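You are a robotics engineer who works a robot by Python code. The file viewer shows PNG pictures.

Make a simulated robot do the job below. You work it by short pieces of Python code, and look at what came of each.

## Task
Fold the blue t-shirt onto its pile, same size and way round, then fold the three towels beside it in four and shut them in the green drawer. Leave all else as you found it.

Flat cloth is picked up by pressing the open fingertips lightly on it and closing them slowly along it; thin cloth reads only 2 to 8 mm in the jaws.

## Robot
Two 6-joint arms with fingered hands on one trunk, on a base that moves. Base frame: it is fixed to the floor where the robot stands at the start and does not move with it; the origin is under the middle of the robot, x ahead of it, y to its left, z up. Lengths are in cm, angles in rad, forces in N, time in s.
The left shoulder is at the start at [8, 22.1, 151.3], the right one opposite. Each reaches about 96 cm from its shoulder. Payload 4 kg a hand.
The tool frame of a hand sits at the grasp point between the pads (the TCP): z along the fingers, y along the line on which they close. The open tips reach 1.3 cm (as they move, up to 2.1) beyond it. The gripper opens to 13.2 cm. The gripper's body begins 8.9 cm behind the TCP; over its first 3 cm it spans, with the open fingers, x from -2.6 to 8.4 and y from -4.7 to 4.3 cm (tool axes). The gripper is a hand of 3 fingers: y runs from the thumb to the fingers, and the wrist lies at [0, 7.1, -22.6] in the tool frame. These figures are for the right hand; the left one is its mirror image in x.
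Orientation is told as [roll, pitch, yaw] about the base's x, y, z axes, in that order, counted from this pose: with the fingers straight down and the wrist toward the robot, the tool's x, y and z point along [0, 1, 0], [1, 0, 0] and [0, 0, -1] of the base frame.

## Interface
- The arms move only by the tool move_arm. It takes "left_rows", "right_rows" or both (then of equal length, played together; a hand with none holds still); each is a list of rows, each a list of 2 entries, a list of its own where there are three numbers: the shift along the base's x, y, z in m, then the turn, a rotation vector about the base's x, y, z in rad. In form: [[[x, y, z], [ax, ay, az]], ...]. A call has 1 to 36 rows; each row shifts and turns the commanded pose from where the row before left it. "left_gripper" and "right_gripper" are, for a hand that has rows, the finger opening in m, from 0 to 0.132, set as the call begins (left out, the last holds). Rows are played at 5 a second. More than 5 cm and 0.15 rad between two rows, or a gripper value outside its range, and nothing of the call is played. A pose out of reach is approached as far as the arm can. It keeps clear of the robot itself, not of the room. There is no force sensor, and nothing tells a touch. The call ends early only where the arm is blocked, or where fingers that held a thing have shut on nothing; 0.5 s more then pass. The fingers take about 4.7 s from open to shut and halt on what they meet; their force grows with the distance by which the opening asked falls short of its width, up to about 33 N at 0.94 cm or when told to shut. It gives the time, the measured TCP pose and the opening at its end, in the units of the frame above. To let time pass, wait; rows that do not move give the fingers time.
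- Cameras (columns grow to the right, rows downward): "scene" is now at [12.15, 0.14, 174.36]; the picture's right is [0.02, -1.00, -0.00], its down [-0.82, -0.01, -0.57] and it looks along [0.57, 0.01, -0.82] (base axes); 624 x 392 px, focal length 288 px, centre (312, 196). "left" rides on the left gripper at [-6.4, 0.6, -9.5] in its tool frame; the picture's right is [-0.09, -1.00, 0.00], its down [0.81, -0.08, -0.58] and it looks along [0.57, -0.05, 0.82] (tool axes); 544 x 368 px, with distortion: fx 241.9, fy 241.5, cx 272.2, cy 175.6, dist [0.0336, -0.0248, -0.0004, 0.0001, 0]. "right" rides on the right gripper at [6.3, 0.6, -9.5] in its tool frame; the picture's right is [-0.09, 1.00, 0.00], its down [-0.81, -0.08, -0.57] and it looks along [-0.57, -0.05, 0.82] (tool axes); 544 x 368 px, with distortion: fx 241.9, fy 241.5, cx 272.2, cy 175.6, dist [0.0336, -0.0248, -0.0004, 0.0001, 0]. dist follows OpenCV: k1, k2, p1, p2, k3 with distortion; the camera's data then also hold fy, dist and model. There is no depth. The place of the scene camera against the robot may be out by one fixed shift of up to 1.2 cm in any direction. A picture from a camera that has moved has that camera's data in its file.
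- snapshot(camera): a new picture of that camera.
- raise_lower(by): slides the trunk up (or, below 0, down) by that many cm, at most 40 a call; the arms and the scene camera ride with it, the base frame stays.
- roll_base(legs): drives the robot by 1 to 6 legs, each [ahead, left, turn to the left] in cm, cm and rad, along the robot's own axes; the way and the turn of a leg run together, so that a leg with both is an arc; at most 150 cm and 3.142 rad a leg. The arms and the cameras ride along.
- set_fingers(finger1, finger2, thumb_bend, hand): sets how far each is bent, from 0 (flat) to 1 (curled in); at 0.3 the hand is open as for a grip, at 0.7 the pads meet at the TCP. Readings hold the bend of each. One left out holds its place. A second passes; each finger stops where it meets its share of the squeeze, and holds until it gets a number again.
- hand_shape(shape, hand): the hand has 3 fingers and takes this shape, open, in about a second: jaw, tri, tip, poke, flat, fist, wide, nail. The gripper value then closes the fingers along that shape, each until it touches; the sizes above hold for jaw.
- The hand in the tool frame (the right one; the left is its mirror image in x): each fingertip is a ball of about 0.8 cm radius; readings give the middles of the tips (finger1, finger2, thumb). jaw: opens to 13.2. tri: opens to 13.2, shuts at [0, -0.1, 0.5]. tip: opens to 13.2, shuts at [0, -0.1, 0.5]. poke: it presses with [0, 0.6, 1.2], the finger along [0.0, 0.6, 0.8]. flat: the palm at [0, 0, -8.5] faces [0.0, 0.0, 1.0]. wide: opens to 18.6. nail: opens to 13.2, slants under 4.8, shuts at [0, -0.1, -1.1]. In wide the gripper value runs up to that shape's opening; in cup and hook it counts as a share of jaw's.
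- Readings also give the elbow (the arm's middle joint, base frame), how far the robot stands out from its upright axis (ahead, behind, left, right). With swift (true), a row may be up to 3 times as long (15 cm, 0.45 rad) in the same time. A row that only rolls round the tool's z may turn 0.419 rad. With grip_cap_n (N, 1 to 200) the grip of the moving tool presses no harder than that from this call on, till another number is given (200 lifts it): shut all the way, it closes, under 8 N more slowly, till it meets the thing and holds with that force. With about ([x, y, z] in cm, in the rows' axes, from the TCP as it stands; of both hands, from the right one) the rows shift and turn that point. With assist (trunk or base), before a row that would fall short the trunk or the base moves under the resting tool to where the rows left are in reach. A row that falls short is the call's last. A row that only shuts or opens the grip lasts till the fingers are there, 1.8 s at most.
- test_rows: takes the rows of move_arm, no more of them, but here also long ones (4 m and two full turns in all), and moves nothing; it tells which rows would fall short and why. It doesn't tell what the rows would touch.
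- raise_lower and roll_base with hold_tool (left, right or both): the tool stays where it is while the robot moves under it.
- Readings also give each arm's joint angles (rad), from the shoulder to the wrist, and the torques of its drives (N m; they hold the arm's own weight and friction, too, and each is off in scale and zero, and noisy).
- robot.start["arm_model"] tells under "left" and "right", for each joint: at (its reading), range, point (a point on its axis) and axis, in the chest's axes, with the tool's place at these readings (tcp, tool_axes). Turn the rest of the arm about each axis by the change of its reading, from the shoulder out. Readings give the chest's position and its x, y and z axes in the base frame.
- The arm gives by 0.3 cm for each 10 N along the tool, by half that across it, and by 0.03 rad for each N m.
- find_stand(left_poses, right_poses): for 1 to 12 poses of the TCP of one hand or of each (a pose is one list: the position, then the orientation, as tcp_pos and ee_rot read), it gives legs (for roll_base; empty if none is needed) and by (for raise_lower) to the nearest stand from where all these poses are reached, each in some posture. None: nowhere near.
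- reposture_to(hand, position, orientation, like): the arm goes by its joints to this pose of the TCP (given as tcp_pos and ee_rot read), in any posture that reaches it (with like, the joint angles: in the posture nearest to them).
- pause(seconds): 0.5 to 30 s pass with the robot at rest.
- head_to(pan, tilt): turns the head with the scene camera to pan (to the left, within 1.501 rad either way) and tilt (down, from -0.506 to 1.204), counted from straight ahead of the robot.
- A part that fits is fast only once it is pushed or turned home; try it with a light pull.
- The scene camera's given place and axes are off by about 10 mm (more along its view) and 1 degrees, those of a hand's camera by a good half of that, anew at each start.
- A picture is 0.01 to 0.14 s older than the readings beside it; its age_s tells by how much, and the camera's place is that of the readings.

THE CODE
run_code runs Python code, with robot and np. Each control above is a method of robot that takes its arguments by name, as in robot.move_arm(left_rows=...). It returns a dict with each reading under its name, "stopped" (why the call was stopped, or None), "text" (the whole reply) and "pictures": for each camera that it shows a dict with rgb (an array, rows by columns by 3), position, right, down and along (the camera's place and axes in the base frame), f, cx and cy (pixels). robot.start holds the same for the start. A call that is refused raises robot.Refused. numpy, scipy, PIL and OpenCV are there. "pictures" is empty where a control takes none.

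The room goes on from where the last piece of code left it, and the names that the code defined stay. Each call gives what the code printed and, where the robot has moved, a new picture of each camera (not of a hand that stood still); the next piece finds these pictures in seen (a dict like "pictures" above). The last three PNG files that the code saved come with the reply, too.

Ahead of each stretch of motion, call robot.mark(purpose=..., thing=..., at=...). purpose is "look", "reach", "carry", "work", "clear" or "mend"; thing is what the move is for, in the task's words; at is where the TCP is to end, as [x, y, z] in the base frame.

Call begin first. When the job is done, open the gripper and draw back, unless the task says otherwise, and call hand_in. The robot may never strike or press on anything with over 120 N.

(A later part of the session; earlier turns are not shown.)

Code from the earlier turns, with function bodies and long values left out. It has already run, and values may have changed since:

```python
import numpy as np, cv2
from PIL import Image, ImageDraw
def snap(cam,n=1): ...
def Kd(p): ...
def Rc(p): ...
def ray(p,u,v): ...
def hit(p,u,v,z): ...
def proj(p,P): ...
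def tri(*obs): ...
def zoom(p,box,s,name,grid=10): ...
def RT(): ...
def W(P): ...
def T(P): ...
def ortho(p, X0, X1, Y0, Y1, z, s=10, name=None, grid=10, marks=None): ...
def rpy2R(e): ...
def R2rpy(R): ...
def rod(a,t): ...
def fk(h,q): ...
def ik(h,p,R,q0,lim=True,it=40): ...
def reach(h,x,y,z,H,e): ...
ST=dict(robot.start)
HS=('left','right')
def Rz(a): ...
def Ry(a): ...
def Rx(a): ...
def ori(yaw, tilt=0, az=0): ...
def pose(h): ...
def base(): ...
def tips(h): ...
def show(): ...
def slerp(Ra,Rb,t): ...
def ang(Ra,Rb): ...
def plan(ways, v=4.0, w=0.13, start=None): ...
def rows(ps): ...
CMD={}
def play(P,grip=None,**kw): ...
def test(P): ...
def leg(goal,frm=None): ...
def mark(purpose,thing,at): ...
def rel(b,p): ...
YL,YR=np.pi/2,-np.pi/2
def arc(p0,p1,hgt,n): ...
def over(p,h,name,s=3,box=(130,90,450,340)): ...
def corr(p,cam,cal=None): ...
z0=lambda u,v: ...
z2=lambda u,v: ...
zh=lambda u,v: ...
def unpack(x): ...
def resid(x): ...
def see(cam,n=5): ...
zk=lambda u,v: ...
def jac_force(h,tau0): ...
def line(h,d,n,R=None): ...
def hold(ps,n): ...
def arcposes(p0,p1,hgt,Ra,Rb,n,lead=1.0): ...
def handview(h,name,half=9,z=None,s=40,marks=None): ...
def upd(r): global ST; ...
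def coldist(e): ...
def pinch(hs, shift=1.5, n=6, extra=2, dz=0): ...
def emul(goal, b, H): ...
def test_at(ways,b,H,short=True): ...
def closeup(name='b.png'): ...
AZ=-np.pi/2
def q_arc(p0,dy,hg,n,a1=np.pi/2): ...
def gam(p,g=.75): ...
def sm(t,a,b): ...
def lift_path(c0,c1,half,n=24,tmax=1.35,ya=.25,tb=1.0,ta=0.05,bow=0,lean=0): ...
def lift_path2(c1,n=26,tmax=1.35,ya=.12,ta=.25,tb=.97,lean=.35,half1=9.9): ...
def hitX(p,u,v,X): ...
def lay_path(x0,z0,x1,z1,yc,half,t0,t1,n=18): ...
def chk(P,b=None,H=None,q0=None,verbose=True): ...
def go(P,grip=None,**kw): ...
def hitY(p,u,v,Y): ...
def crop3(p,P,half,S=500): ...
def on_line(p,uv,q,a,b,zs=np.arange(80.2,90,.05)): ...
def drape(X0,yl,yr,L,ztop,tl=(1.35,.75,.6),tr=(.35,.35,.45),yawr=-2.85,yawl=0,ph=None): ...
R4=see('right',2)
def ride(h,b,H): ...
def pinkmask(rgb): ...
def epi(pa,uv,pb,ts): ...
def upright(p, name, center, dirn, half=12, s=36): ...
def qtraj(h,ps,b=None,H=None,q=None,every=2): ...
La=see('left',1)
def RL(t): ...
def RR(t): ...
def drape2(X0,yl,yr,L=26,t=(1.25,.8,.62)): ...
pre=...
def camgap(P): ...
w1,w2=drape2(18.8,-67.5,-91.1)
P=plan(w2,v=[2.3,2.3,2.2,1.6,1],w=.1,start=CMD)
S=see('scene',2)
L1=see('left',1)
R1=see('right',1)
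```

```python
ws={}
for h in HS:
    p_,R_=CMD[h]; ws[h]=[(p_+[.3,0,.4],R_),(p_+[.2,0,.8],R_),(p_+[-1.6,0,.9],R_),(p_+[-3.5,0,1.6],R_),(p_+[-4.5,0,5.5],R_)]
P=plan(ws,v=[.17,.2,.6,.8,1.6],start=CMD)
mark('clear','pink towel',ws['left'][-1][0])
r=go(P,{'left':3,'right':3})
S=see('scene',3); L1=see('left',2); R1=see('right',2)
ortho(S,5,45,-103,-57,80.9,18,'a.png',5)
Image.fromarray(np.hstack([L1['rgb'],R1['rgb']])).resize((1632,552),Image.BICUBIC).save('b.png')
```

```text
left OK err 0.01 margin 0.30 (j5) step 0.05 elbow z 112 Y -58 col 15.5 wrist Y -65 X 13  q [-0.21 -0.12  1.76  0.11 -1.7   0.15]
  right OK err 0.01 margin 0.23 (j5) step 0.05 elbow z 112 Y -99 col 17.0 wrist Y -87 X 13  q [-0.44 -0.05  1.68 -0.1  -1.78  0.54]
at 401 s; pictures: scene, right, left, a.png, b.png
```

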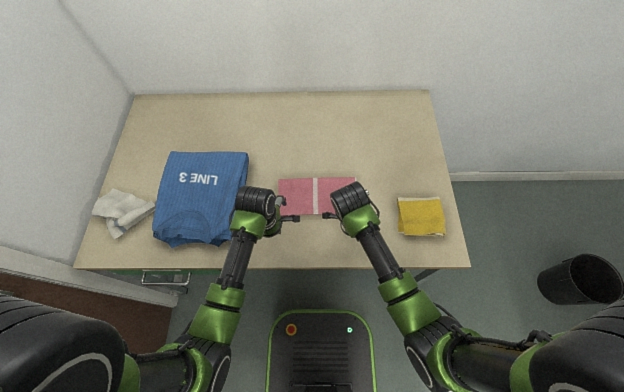

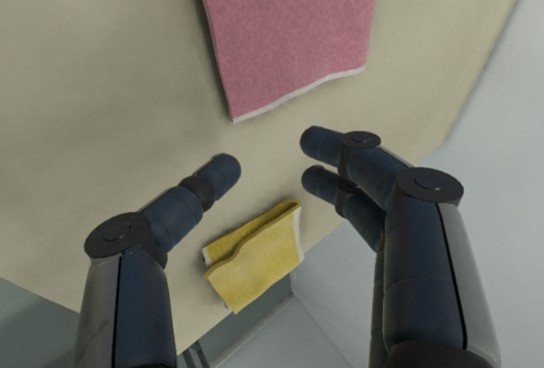

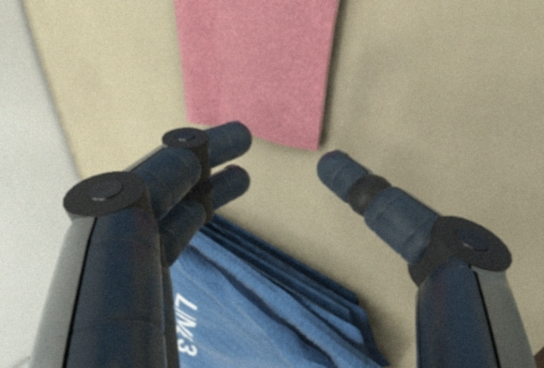

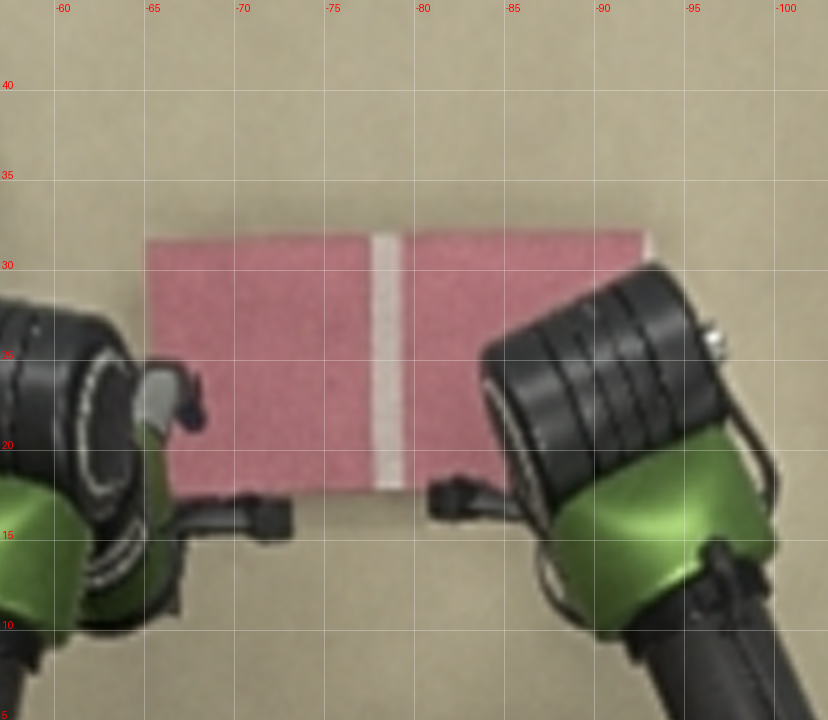

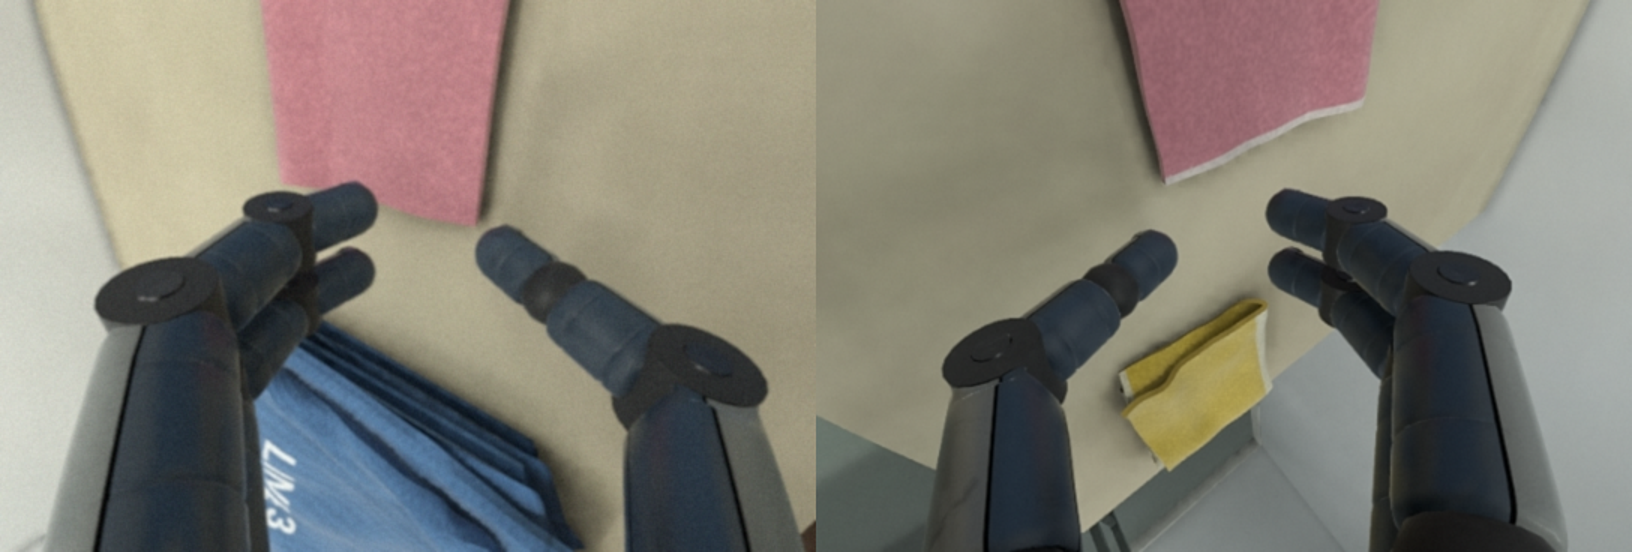

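```python
print('nearL',T(hit(L1,317,150,80.9)),'farL',T(hit(L1,187,122,80.9)),'nearR',T(hit(R1,234,122,80.9)),'farR',T(hit(R1,365,66,80.9)))
R1=see('right',5); S=see('scene',6)
zoom(R1,(185,185,325,325),7,'a.png')
ortho(S,3,30,-127,-100,81.3,30,'b.png',2)
```

```text
nearL [ 17.41 -65.69  80.9 ] farL [ 33.27 -64.48  80.9 ] nearR [ 17.84 -93.03  80.9 ] farR [ 33.58 -93.89  80.9 ]
at 401 s; pictures: a.png, b.png
```

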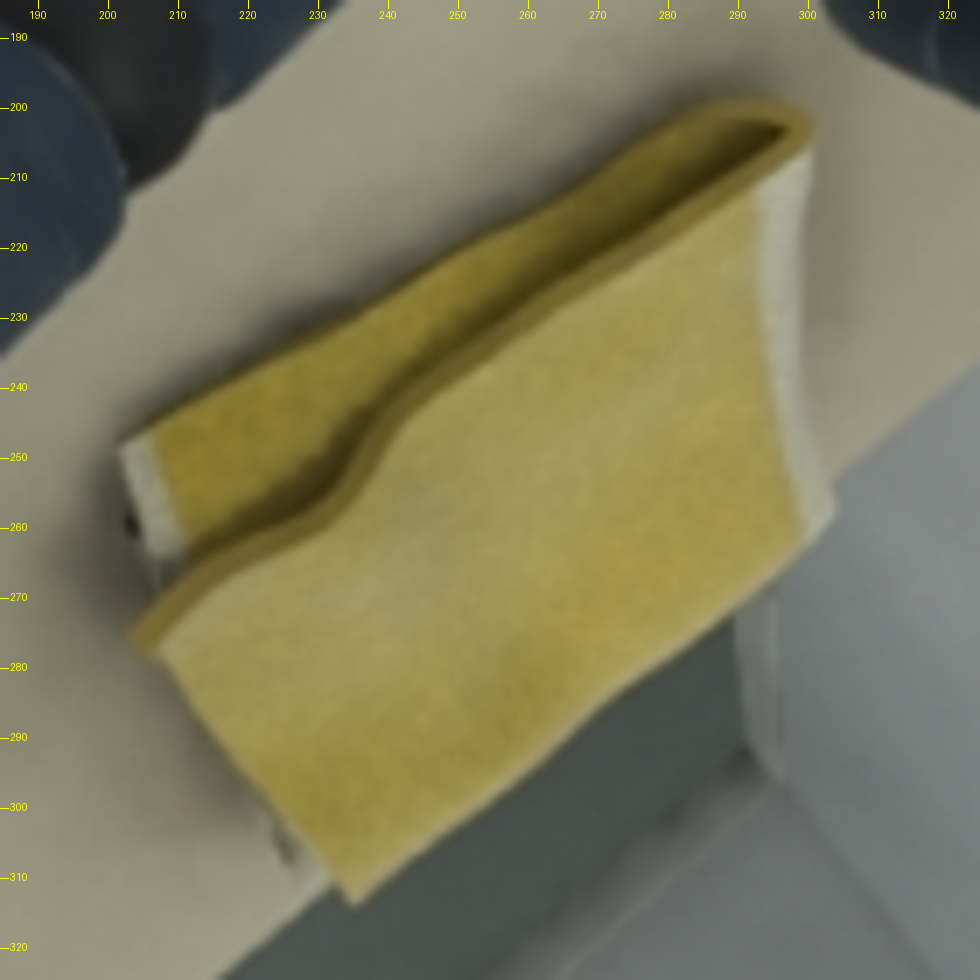

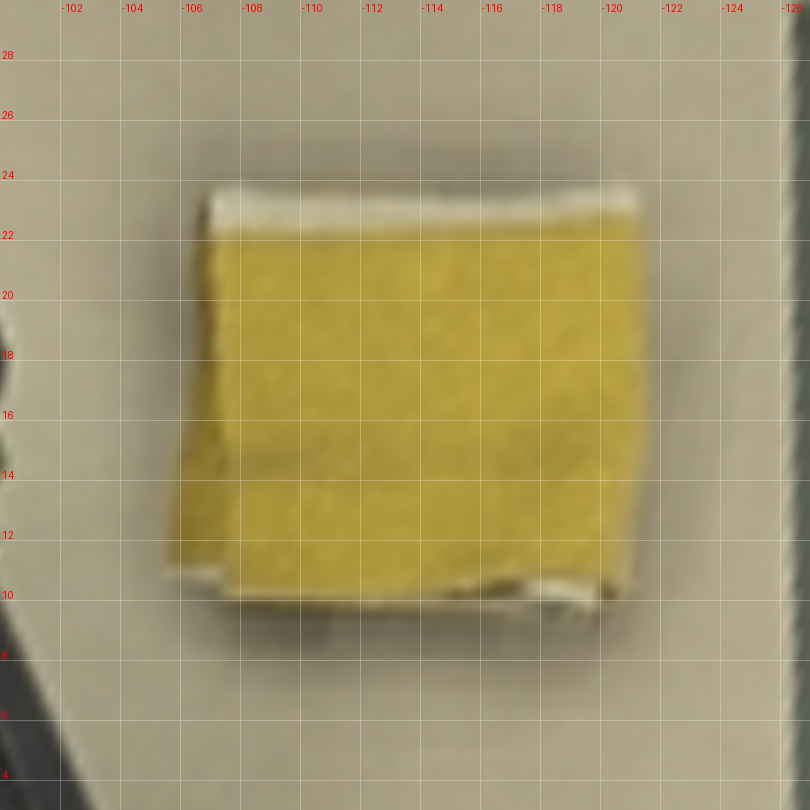

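```python
print(T(R4['position']))
for z in (81.5,82,82.5,83): print(z,T(hit(R4,126,17,z)),T(hit(R4,161,7,z-1.2)),T(hit(R4,304,20,z-.5)))
X_,e=tri((R4,126,17),(R1,300,206)); print('top far-left',T(X_),e)
X_,e=tri((R4,184,160),(R1,202,249)); print('2nd layer near-left',T(X_),e)
zoom(La,(410,170,544,295),7,'a.png')
zoom(R4,(110,0,330,185),4,'b.png')
```

```text
[  22.65 -124.69  101.42]
81.5 [  23.04 -105.6    81.5 ] [  23.42 -108.45   80.3 ] [  21.54 -120.68   81.  ]
82 [  23.03 -106.08   82.  ] [  23.41 -108.84   80.8 ] [  21.57 -120.78   81.5 ]
82.5 [  23.02 -106.56   82.5 ] [  23.39 -109.22   81.3 ] [  21.59 -120.88   82.  ]
83 [  23.01 -107.04   83.  ] [  23.37 -109.61   81.8 ] [  21.62 -120.97   82.5 ]
top far-left [  22.94 -106.8    82.71] [0.08, 0.08]
2nd layer near-left [   9.89 -105.97   81.12] [1.1, 1.1]
at 401 s; pictures: a.png, b.png
```

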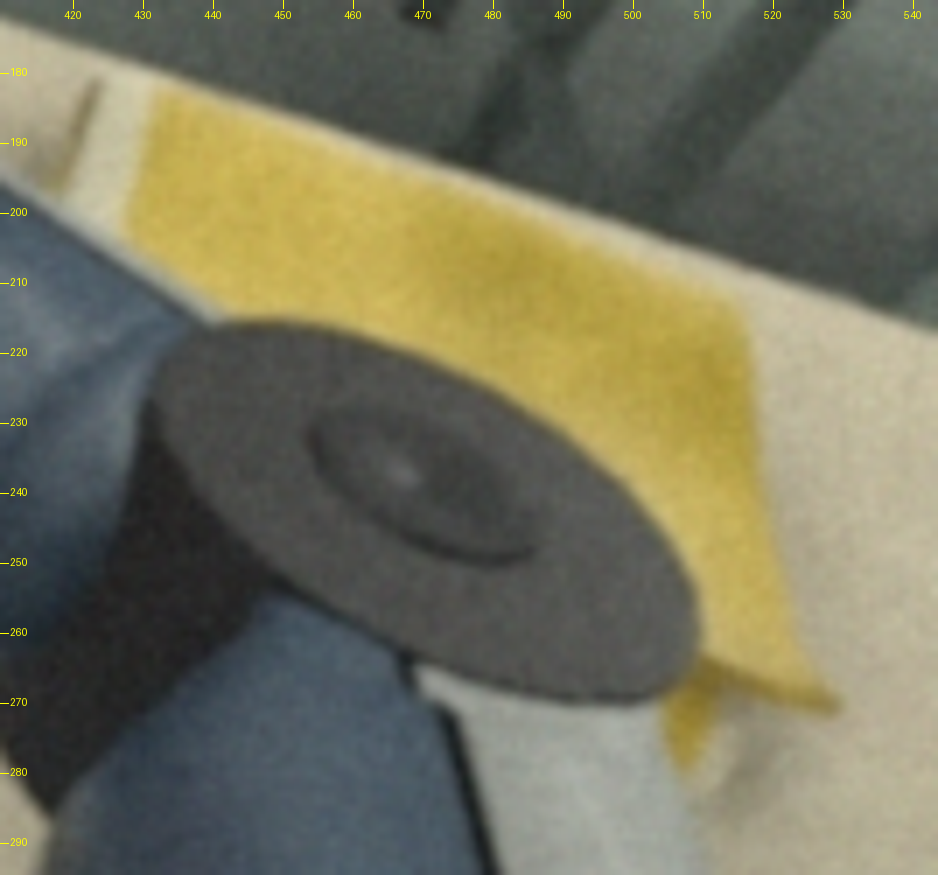

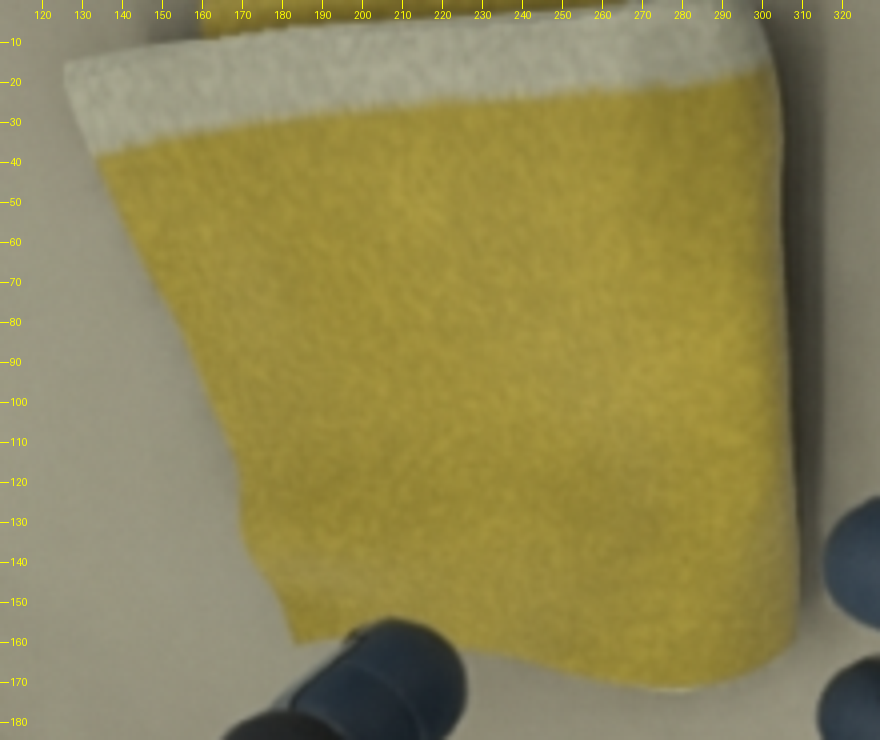

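```python
c2=np.array([24.8,-80.05,0]); Rr=ori(YR+.01,.022,YR)
wr=[([21,-85,89],slerp(CMD['right'][1],Rr,.6)),(c2+[0,0,86],Rr),(c2+[0,0,81.7],Rr),(c2+[0,0,91],Rr),([26,-88,96.5],ori(-.8,.3)),([27,-96,96],ori(0,.55)),([26.5,-96,93.2],ori(0,.55)),([22.5,-96,90.8],ori(0,.6)),([18,-96,87.5],ori(0,.68)),([14.8,-96,84.6],ori(0,.72)),([13.6,-96,83.2],ori(0,.75))]
chk(plan({'right':wr},start=CMD))
wl=[([16,-60,95],ori(0,.85)),([18,-54,100],ori(0,.95))]
chk(plan({'left':wl},start=CMD))
```

```text
right OK err 0.01 margin 0.02 (j5) step 0.17 elbow z 112 Y -96 col 13.4 wrist Y -85 X 25  q [-0.21 -0.24  1.68 -0.01 -1.39  0.21]
  left OK err 0.01 margin 0.30 (j5) step 0.09 elbow z 112 Y -57 col 11.6 wrist Y -54 X 8  q [ 0.14 -0.25  2.11  0.03 -1.61 -0.13]
at 401 s; pictures: none, as the robot has not moved
```

```python
mark('reach','pink towel, middle of the strip',c2+[0,0,81.7])
wr=[([21,-85,88.5],slerp(CMD['right'][1],Rr,.6)),(c2+[0,0,85.5],Rr),(c2+[0,0,83],Rr),(c2+[0,0,81.7],Rr)]
wl=[([16.5,-59,95],ori(0,.85)),([18,-54,99.5],ori(0,.95)),([18,-54,100],ori(0,.95)),([18,-54,100],ori(0,.95))]
P=plan({'left':wl,'right':wr},v=[4,4,1.4,.6],start=CMD); print(camgap(P).min())
r=go(P,{'right':5})
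print(pose('right')[0],tips('right'))
assert pose('right')[0][2]>81.85
mark('work','pink towel, second fold',c2+[0,0,85])
r=pinch(['right'],0,n=8,extra=3)
print(ST['right_width'])
r=go(plan({'right':[(c2+[0,0,85],Rr)]},v=1.2,start=CMD))
print(ST['right_width'])
S=see('scene',1); zoom(S,(260,140,390,240),8,'a.png')
```

```text
10.5
  left OK err 0.01 margin 0.30 (j5) step 0.04 elbow z 112 Y -57 col 11.6 wrist Y -54 X 8  q [ 0.14 -0.25  2.11  0.03 -1.61 -0.13]
  right OK err 0.01 margin 0.21 (j5) step 0.11 elbow z 112 Y -96 col 17.0 wrist Y -85 X 25  q [-0.3   0.46  0.81  0.71 -1.16  1.6 ]
[ 24.69 -80.03  81.97] [[ 25.93 -83.34  81.46]
 [ 23.58 -83.42  81.5 ]
 [ 24.74 -76.64  81.49]]
1.46
  right OK err 0.00 margin 0.75 (j5) step 0.06 elbow z 117 Y -96 col 30.4 wrist Y -87 X 25  q [-0.3   0.41  0.99  0.68 -1.26  1.69]
1.42
at 411 s; pictures: scene, right, left, a.png
```

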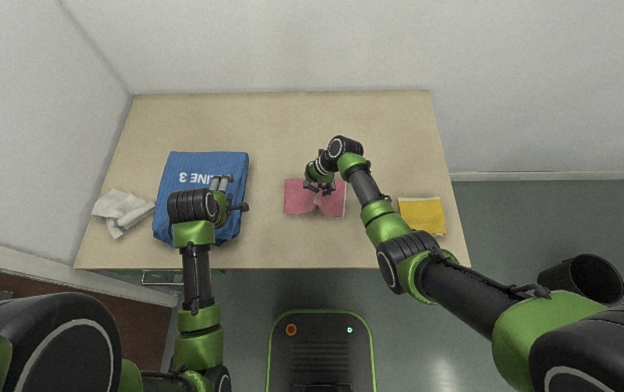

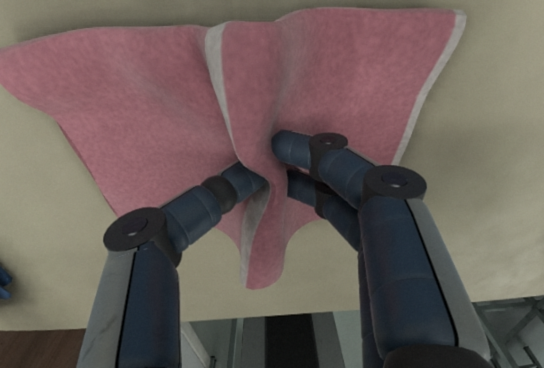

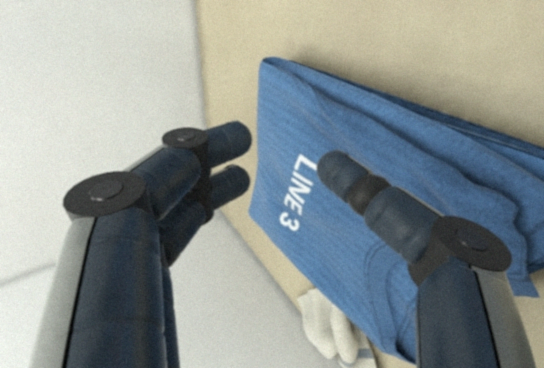

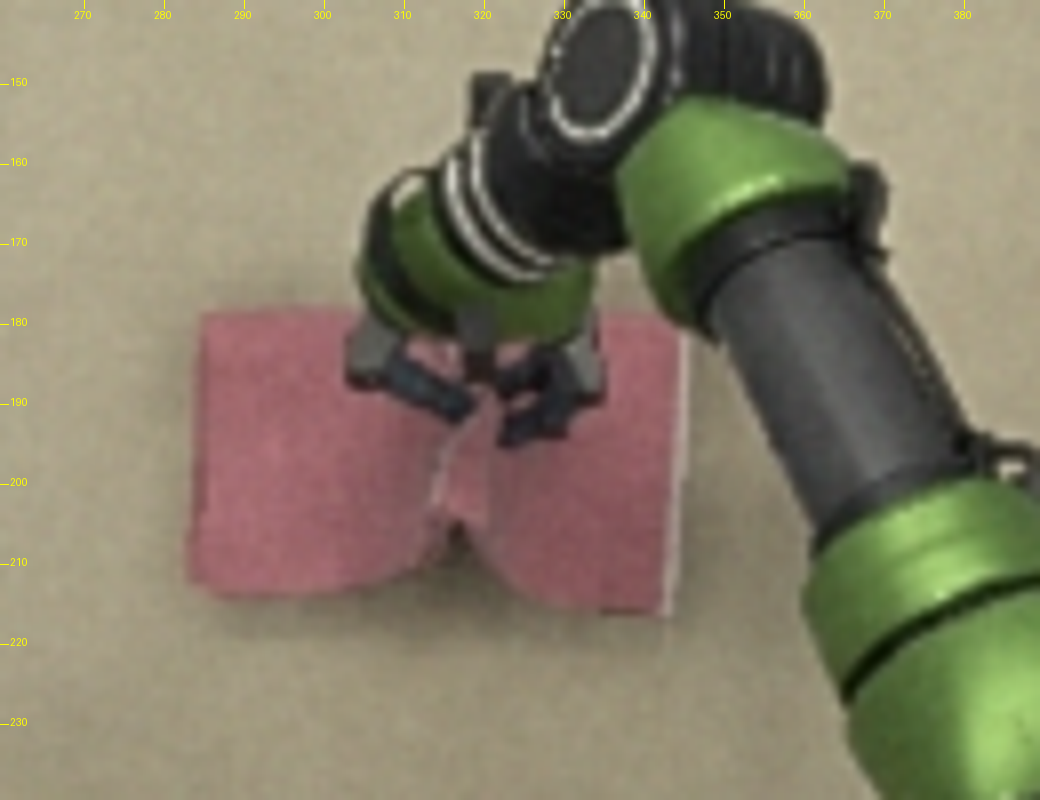

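```python
wr=[(c2+[0,0,91],Rr),(c2+[.3,-1,95.5],ori(YR+.15,.08)),([26,-88,97],ori(-.8,.33)),([27,-95.5,96.3],ori(0,.55))]
P=plan({'right':wr},v=[2.2,2,2,2],w=.11,start=CMD)
mark('work','pink towel, second fold',[13.6,-95.5,83.2])
r=go(P)
S=see('scene',1); R1=see('right',1); zoom(S,(300,120,420,240),8,'a.png')
print(ST['right_width'])
```

```text
right OK err 0.00 margin 0.01 (j5) step 0.12 elbow z 114 Y -96 col 25.7 wrist Y -87 X 25  q [-0.14  0.22  1.6   0.02 -1.97  0.15]
1.32
at 417 s; pictures: scene, right, a.png
```

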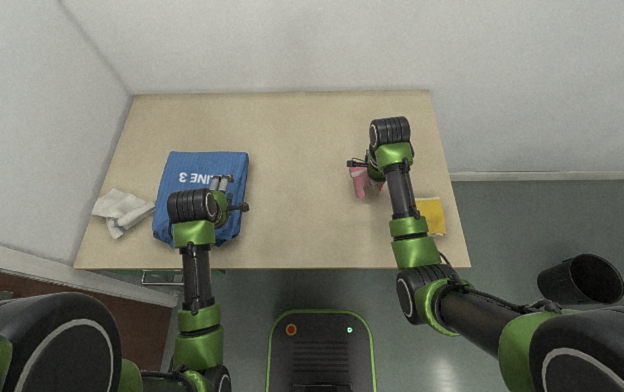

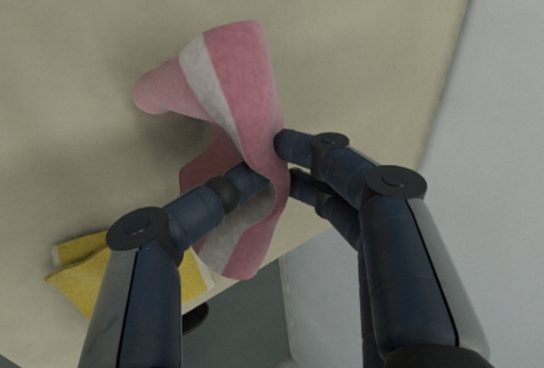

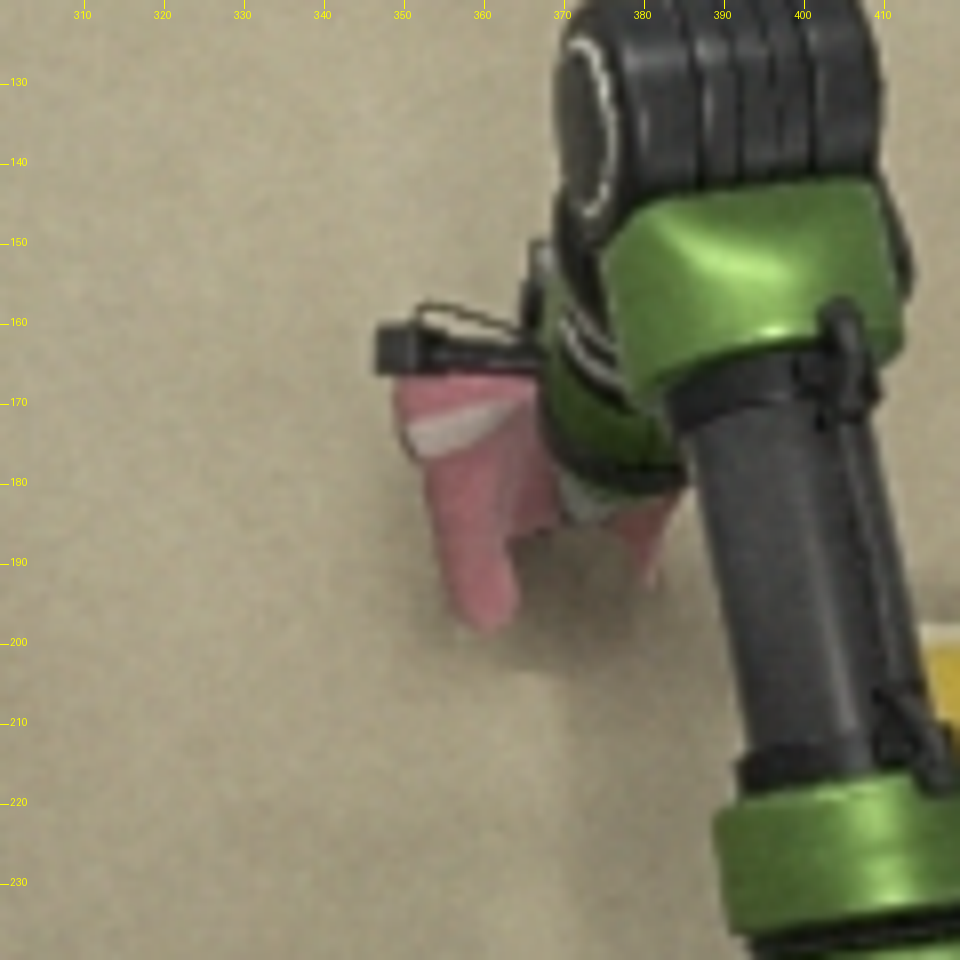

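```python
y=-95.5
wr=[([26.3,y,93.2],ori(0,.55)),([22.3,y,90.8],ori(0,.6)),([17.8,y,87.5],ori(0,.68)),([14.5,y,84.8],ori(0,.72)),([13.0,y,83.4],ori(0,.75))]
P=plan({'right':wr},v=[1.8,1.8,2,1.8,1],w=.1,start=CMD)
r=go(P)
S=see('scene',2); R1=see('right',1); zoom(S,(320,150,440,260),8,'a.png')
Image.fromarray(R1['rgb']).resize((1088,736),Image.BICUBIC).save('c.png')
print(ST['right_width'],tips('right'))
```

```text
right OK err 0.01 margin 0.04 (j5) step 0.06 elbow z 112 Y -100 col 13.3 wrist Y -95 X 21  q [-0.23 -0.25  1.69 -0.01 -1.39  0.24]
1.27 [[ 13.99 -94.41  83.6 ]
 [ 14.12 -96.77  83.81]
 [ 12.28 -95.54  82.86]]
at 420 s; pictures: scene, right, a.png, c.png
```

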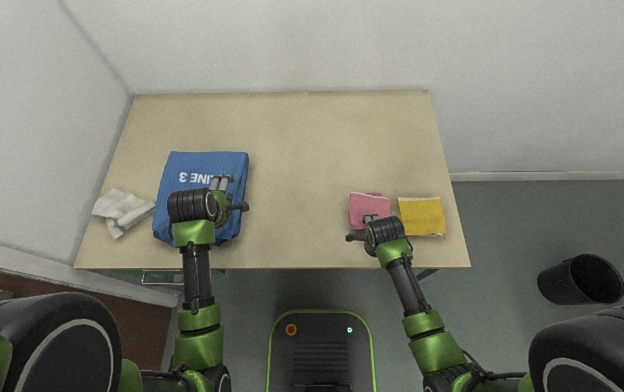

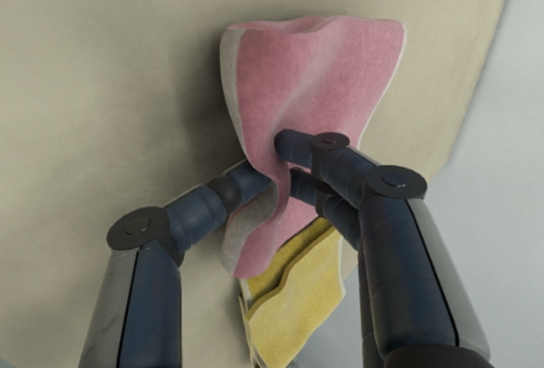

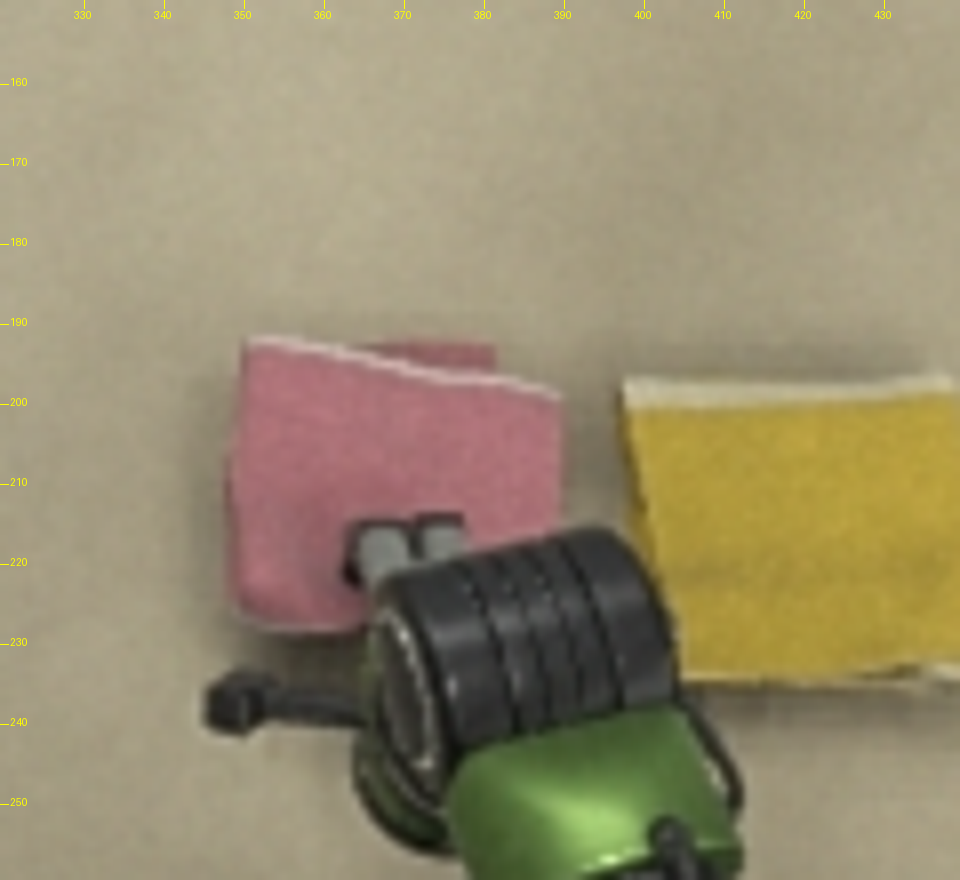

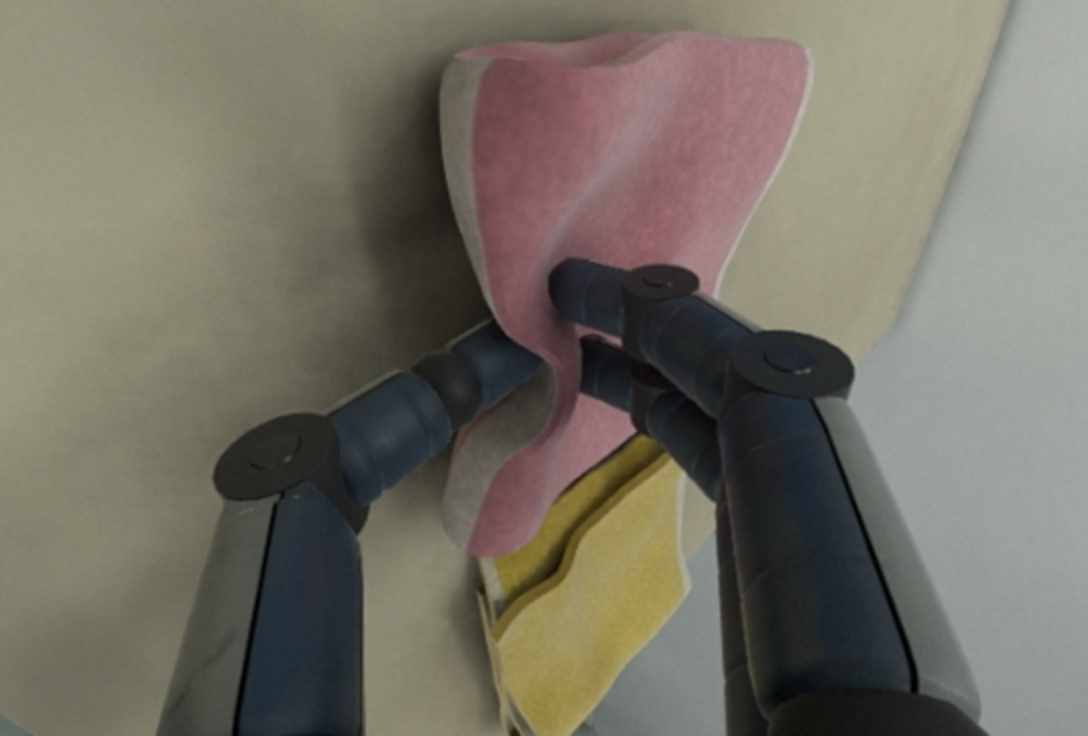

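```python
R1=see('right',3); S=see('scene',4)
X_,e=tri((R1,404,24),(S,350.5,192.3)); print('top far-left',T(X_),e)
X_,e=tri((R1,228,28),(S,350,226)); print('spine left',T(X_),e)
epi(R1,(335,17),S,(12,13,14,15,16,17))
print(T(hit(S,381,193,80.8)),T(hit(S,389.5,199,81.5)))
ortho(S,5,32,-108,-83,81.5,32,'a.png',2)
zoom(gam(R1),(200,0,420,120),5,'b.png')
```

```text
top far-left [ 24.31 -90.63  83.89] [0.03, 0.03]
spine left [ 12.62 -89.67  82.48] [0.31, 0.31]
    12 [ 16.43 -89.48  84.41] [348.4 213.2]
    13 [ 17.25 -89.54  83.84] [348.3 211.5]
    14 [ 18.06 -89.6   83.26] [348.2 209.9]
    15 [ 18.88 -89.66  82.69] [348.1 208.4]
    16 [ 19.7  -89.72  82.12] [348.  206.8]
    17 [ 20.52 -89.78  81.54] [347.9 205.3]
[  25.49 -101.7    80.8 ] [  22.8  -104.21   81.5 ]
at 420 s; pictures: a.png, b.png
```

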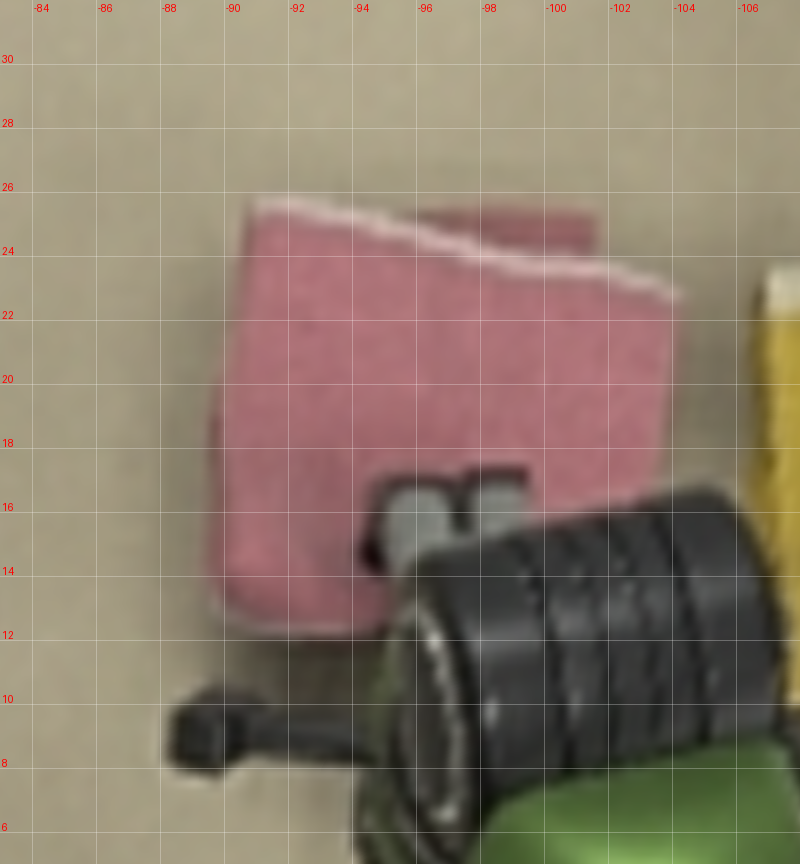

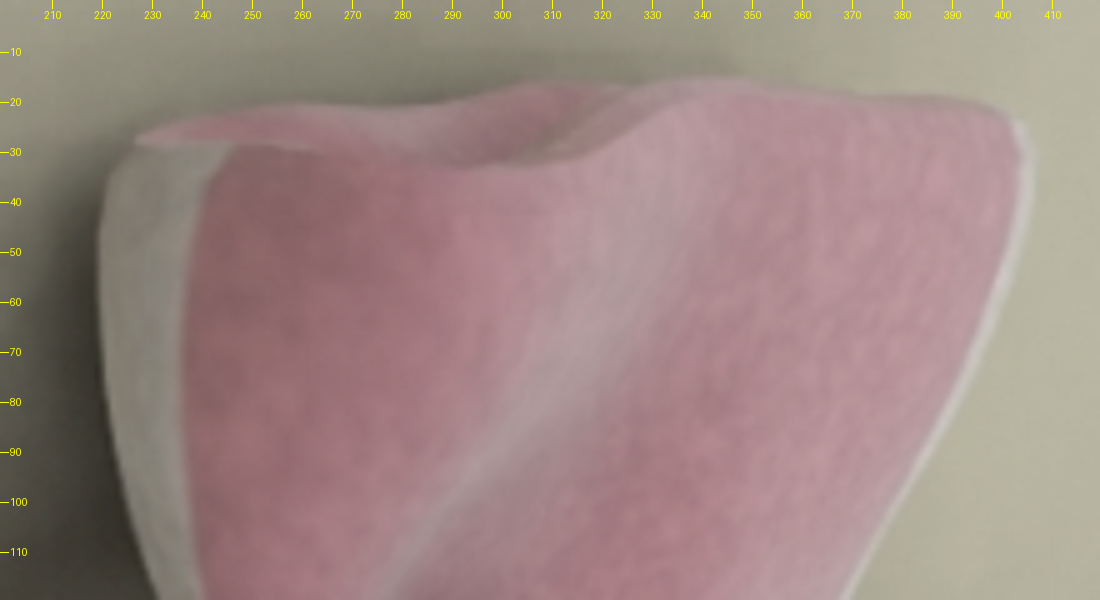

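```python
def laydown(end,dirn,Rf,z0=80.3,L=12.7,t=(.1,.3,.55,.72,.8),over=1.0):
    # end: where the hanging ends touch; dirn: drag direction; Rf(t): orientation for tilt t
    e=np.array([end[0],end[1],z0]); d=np.array([dirn[0],dirn[1],0.]); up=np.array([0,0,1.])
    pts=[(0.6,L+.2),(4.6,L-2.2),(9,L-5.4),(12.2,4.6),(L+over,3.3)]
    return [(e+d*a+up*b,Rf(tt)) for (a,b),tt in zip(pts,t)]
for Xp,Ye in ((34,-92),(33,-90),(32,-92)):
    wr=[([17,-95,88.5],ori(0,.65)),([24,-94,94.5],ori(-.1,.55)),([29,-92.5,97],ori(-.8,.33)),([Xp,Ye,96],ori(YR,.05))]+laydown((Xp,Ye),(0,-1),lambda t:ori(YR,t,-AZ))
    wr.append((wr[-1][0]+[0,-3,3],wr[-1][1]))
    chk(plan({'right':wr},v=2,start=CMD))
```

```text
right NOT OK err 12.46 margin 0.05 (j3) step 0.47 elbow z 112 Y -100 col 13.3 wrist Y -95 X 34 [28, 29, 30, 31, 32, 33, 34, 35, 36, 37] q [ 0.45  0.84  0.08  1.17 -1.87  0.82]
  right NOT OK err 11.02 margin 0.05 (j5) step 0.26 elbow z 112 Y -100 col 13.3 wrist Y -95 X 33 [29, 30, 31, 32, 33, 34, 35, 36, 37] q [ 0.42  0.66  0.44  1.24 -1.92  1.  ]
  right NOT OK err 10.94 margin 0.05 (j5) step 0.39 elbow z 112 Y -100 col 13.3 wrist Y -95 X 32 [29, 30, 31, 32, 33, 34, 35, 36, 37] q [ 0.46  0.8   0.14  1.18 -1.87  0.83]
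at 420 s; pictures: none, as the robot has not moved
```

```python
for Xp,Ye in ((12,-81.5),(13,-81)):
    wr=[([17,-94.5,88.5],ori(0,.7)),([22,-92,94.5],ori(-.15,.62)),([19,-86,97],ori(-.9,.42)),([Xp,Ye,96],ori(YR,.05))]+laydown((Xp,Ye),(0,-1),lambda t:ori(YR,t,-AZ))
    wr.append((wr[-1][0]+[0,-2,3],wr[-1][1]))
    P=plan({'right':wr},v=2,start=CMD); chk(P); print(camgap({'left':[CMD['left']]*len(P['right']),'right':P['right']}).min())
```

```text
right OK err 0.01 margin 0.08 (j5) step 0.21 elbow z 112 Y -100 col 13.3 wrist Y -89 X 14  q [ 0.42  0.15  1.03  1.33 -1.93  1.13]
21.2
  right OK err 0.02 margin 0.10 (j5) step 0.22 elbow z 112 Y -100 col 13.3 wrist Y -88 X 14  q [ 0.4   0.18  1.    1.34 -1.91  1.12]
20.8
at 420 s; pictures: none, as the robot has not moved
```

```python
Xp,Ye=12.5,-81
wr=[([17,-94.5,88.5],ori(0,.7)),([22,-92,94.5],ori(-.15,.62)),([19,-86,97],ori(-.9,.42)),([Xp,Ye,96],ori(YR,.05))]
mark('mend','pink towel, second fold',[Xp,Ye-13.7,83.6])
r=go(plan({'right':wr},v=2.2,w=.11,start=CMD))
S=see('scene',1); R1=see('right',1); zoom(S,(270,150,390,270),8,'a.png')
Image.fromarray(R1['rgb']).resize((1088,736),Image.BICUBIC).save('c.png')
print(ST['right_width'])
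```

```text
right OK err 0.00 margin 0.15 (j5) step 0.12 elbow z 112 Y -100 col 13.3 wrist Y -88 X 14  q [-0.37  0.01  1.84  0.63 -1.53  2.  ]
1.2
at 428 s; pictures: scene, right, a.png, c.png
```

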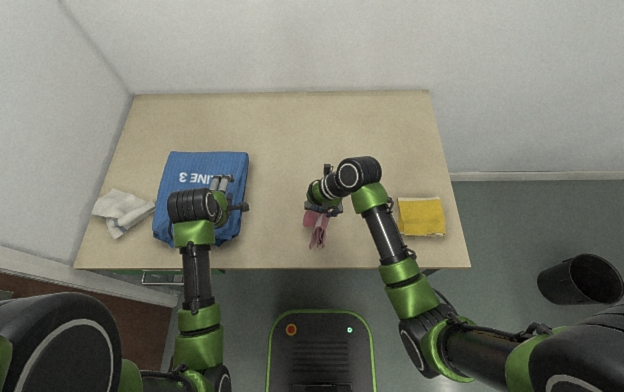

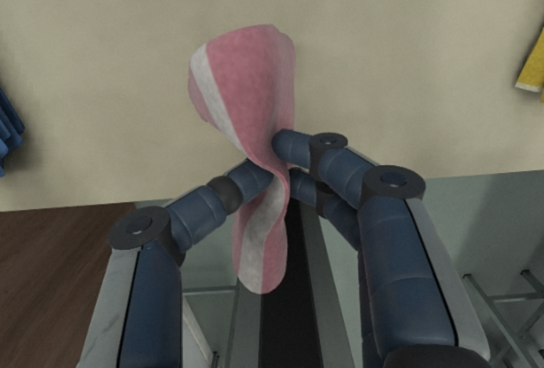

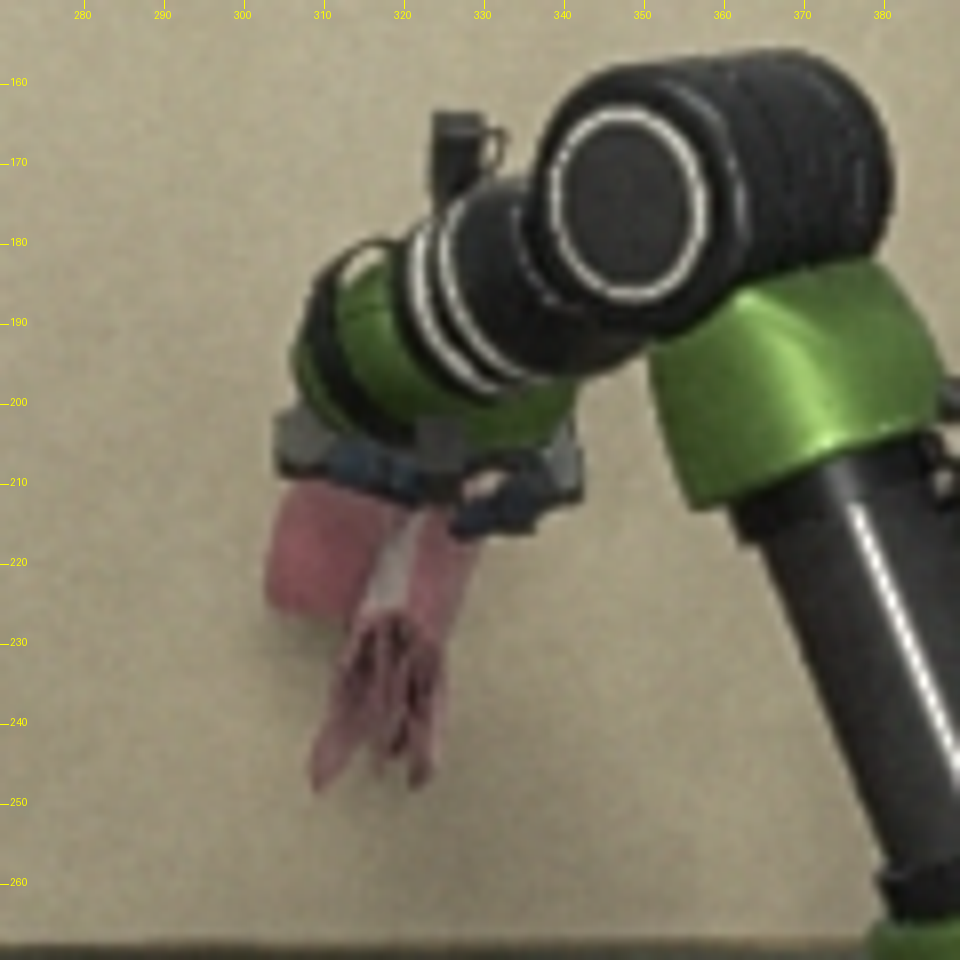

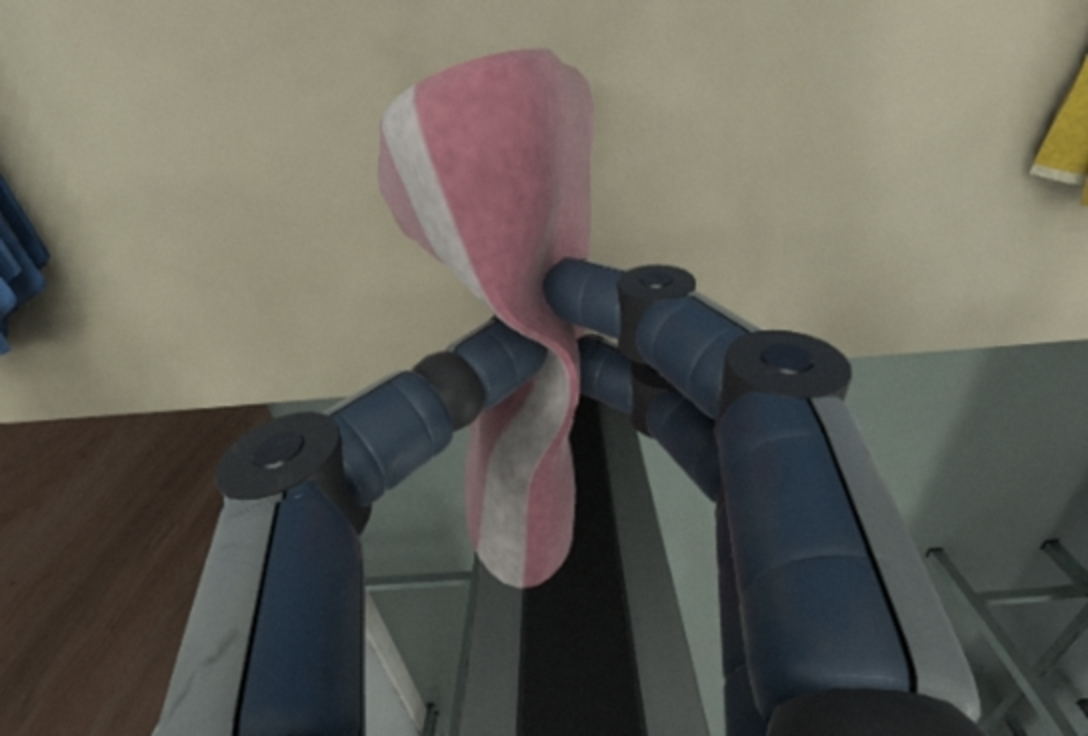

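```python
wr=laydown((Xp,Ye),(0,-1),lambda t:ori(YR,t,-AZ))
mark('work','pink towel, second fold',wr[-1][0])
r=go(plan({'right':wr},v=[1.8,1.8,2,1.8,1],w=.1,start=CMD))
S=see('scene',2); R1=see('right',1); ortho(S,0,27,-102,-75,81.5,32,'a.png',2)
Image.fromarray(R1['rgb']).resize((1088,736),Image.BICUBIC).save('c.png')
print(ST['right_width'],tips('right'))
```

```text
right OK err 0.00 margin 0.16 (j5) step 0.12 elbow z 112 Y -100 col 18.0 wrist Y -88 X 12  q [ 0.36  0.2   0.86  1.33 -1.85  1.02]
1.2 [[ 13.61 -95.09  82.46]
 [ 11.21 -95.34  82.44]
 [ 12.47 -94.34  84.02]]
at 431 s; pictures: scene, right, a.png, c.png
```

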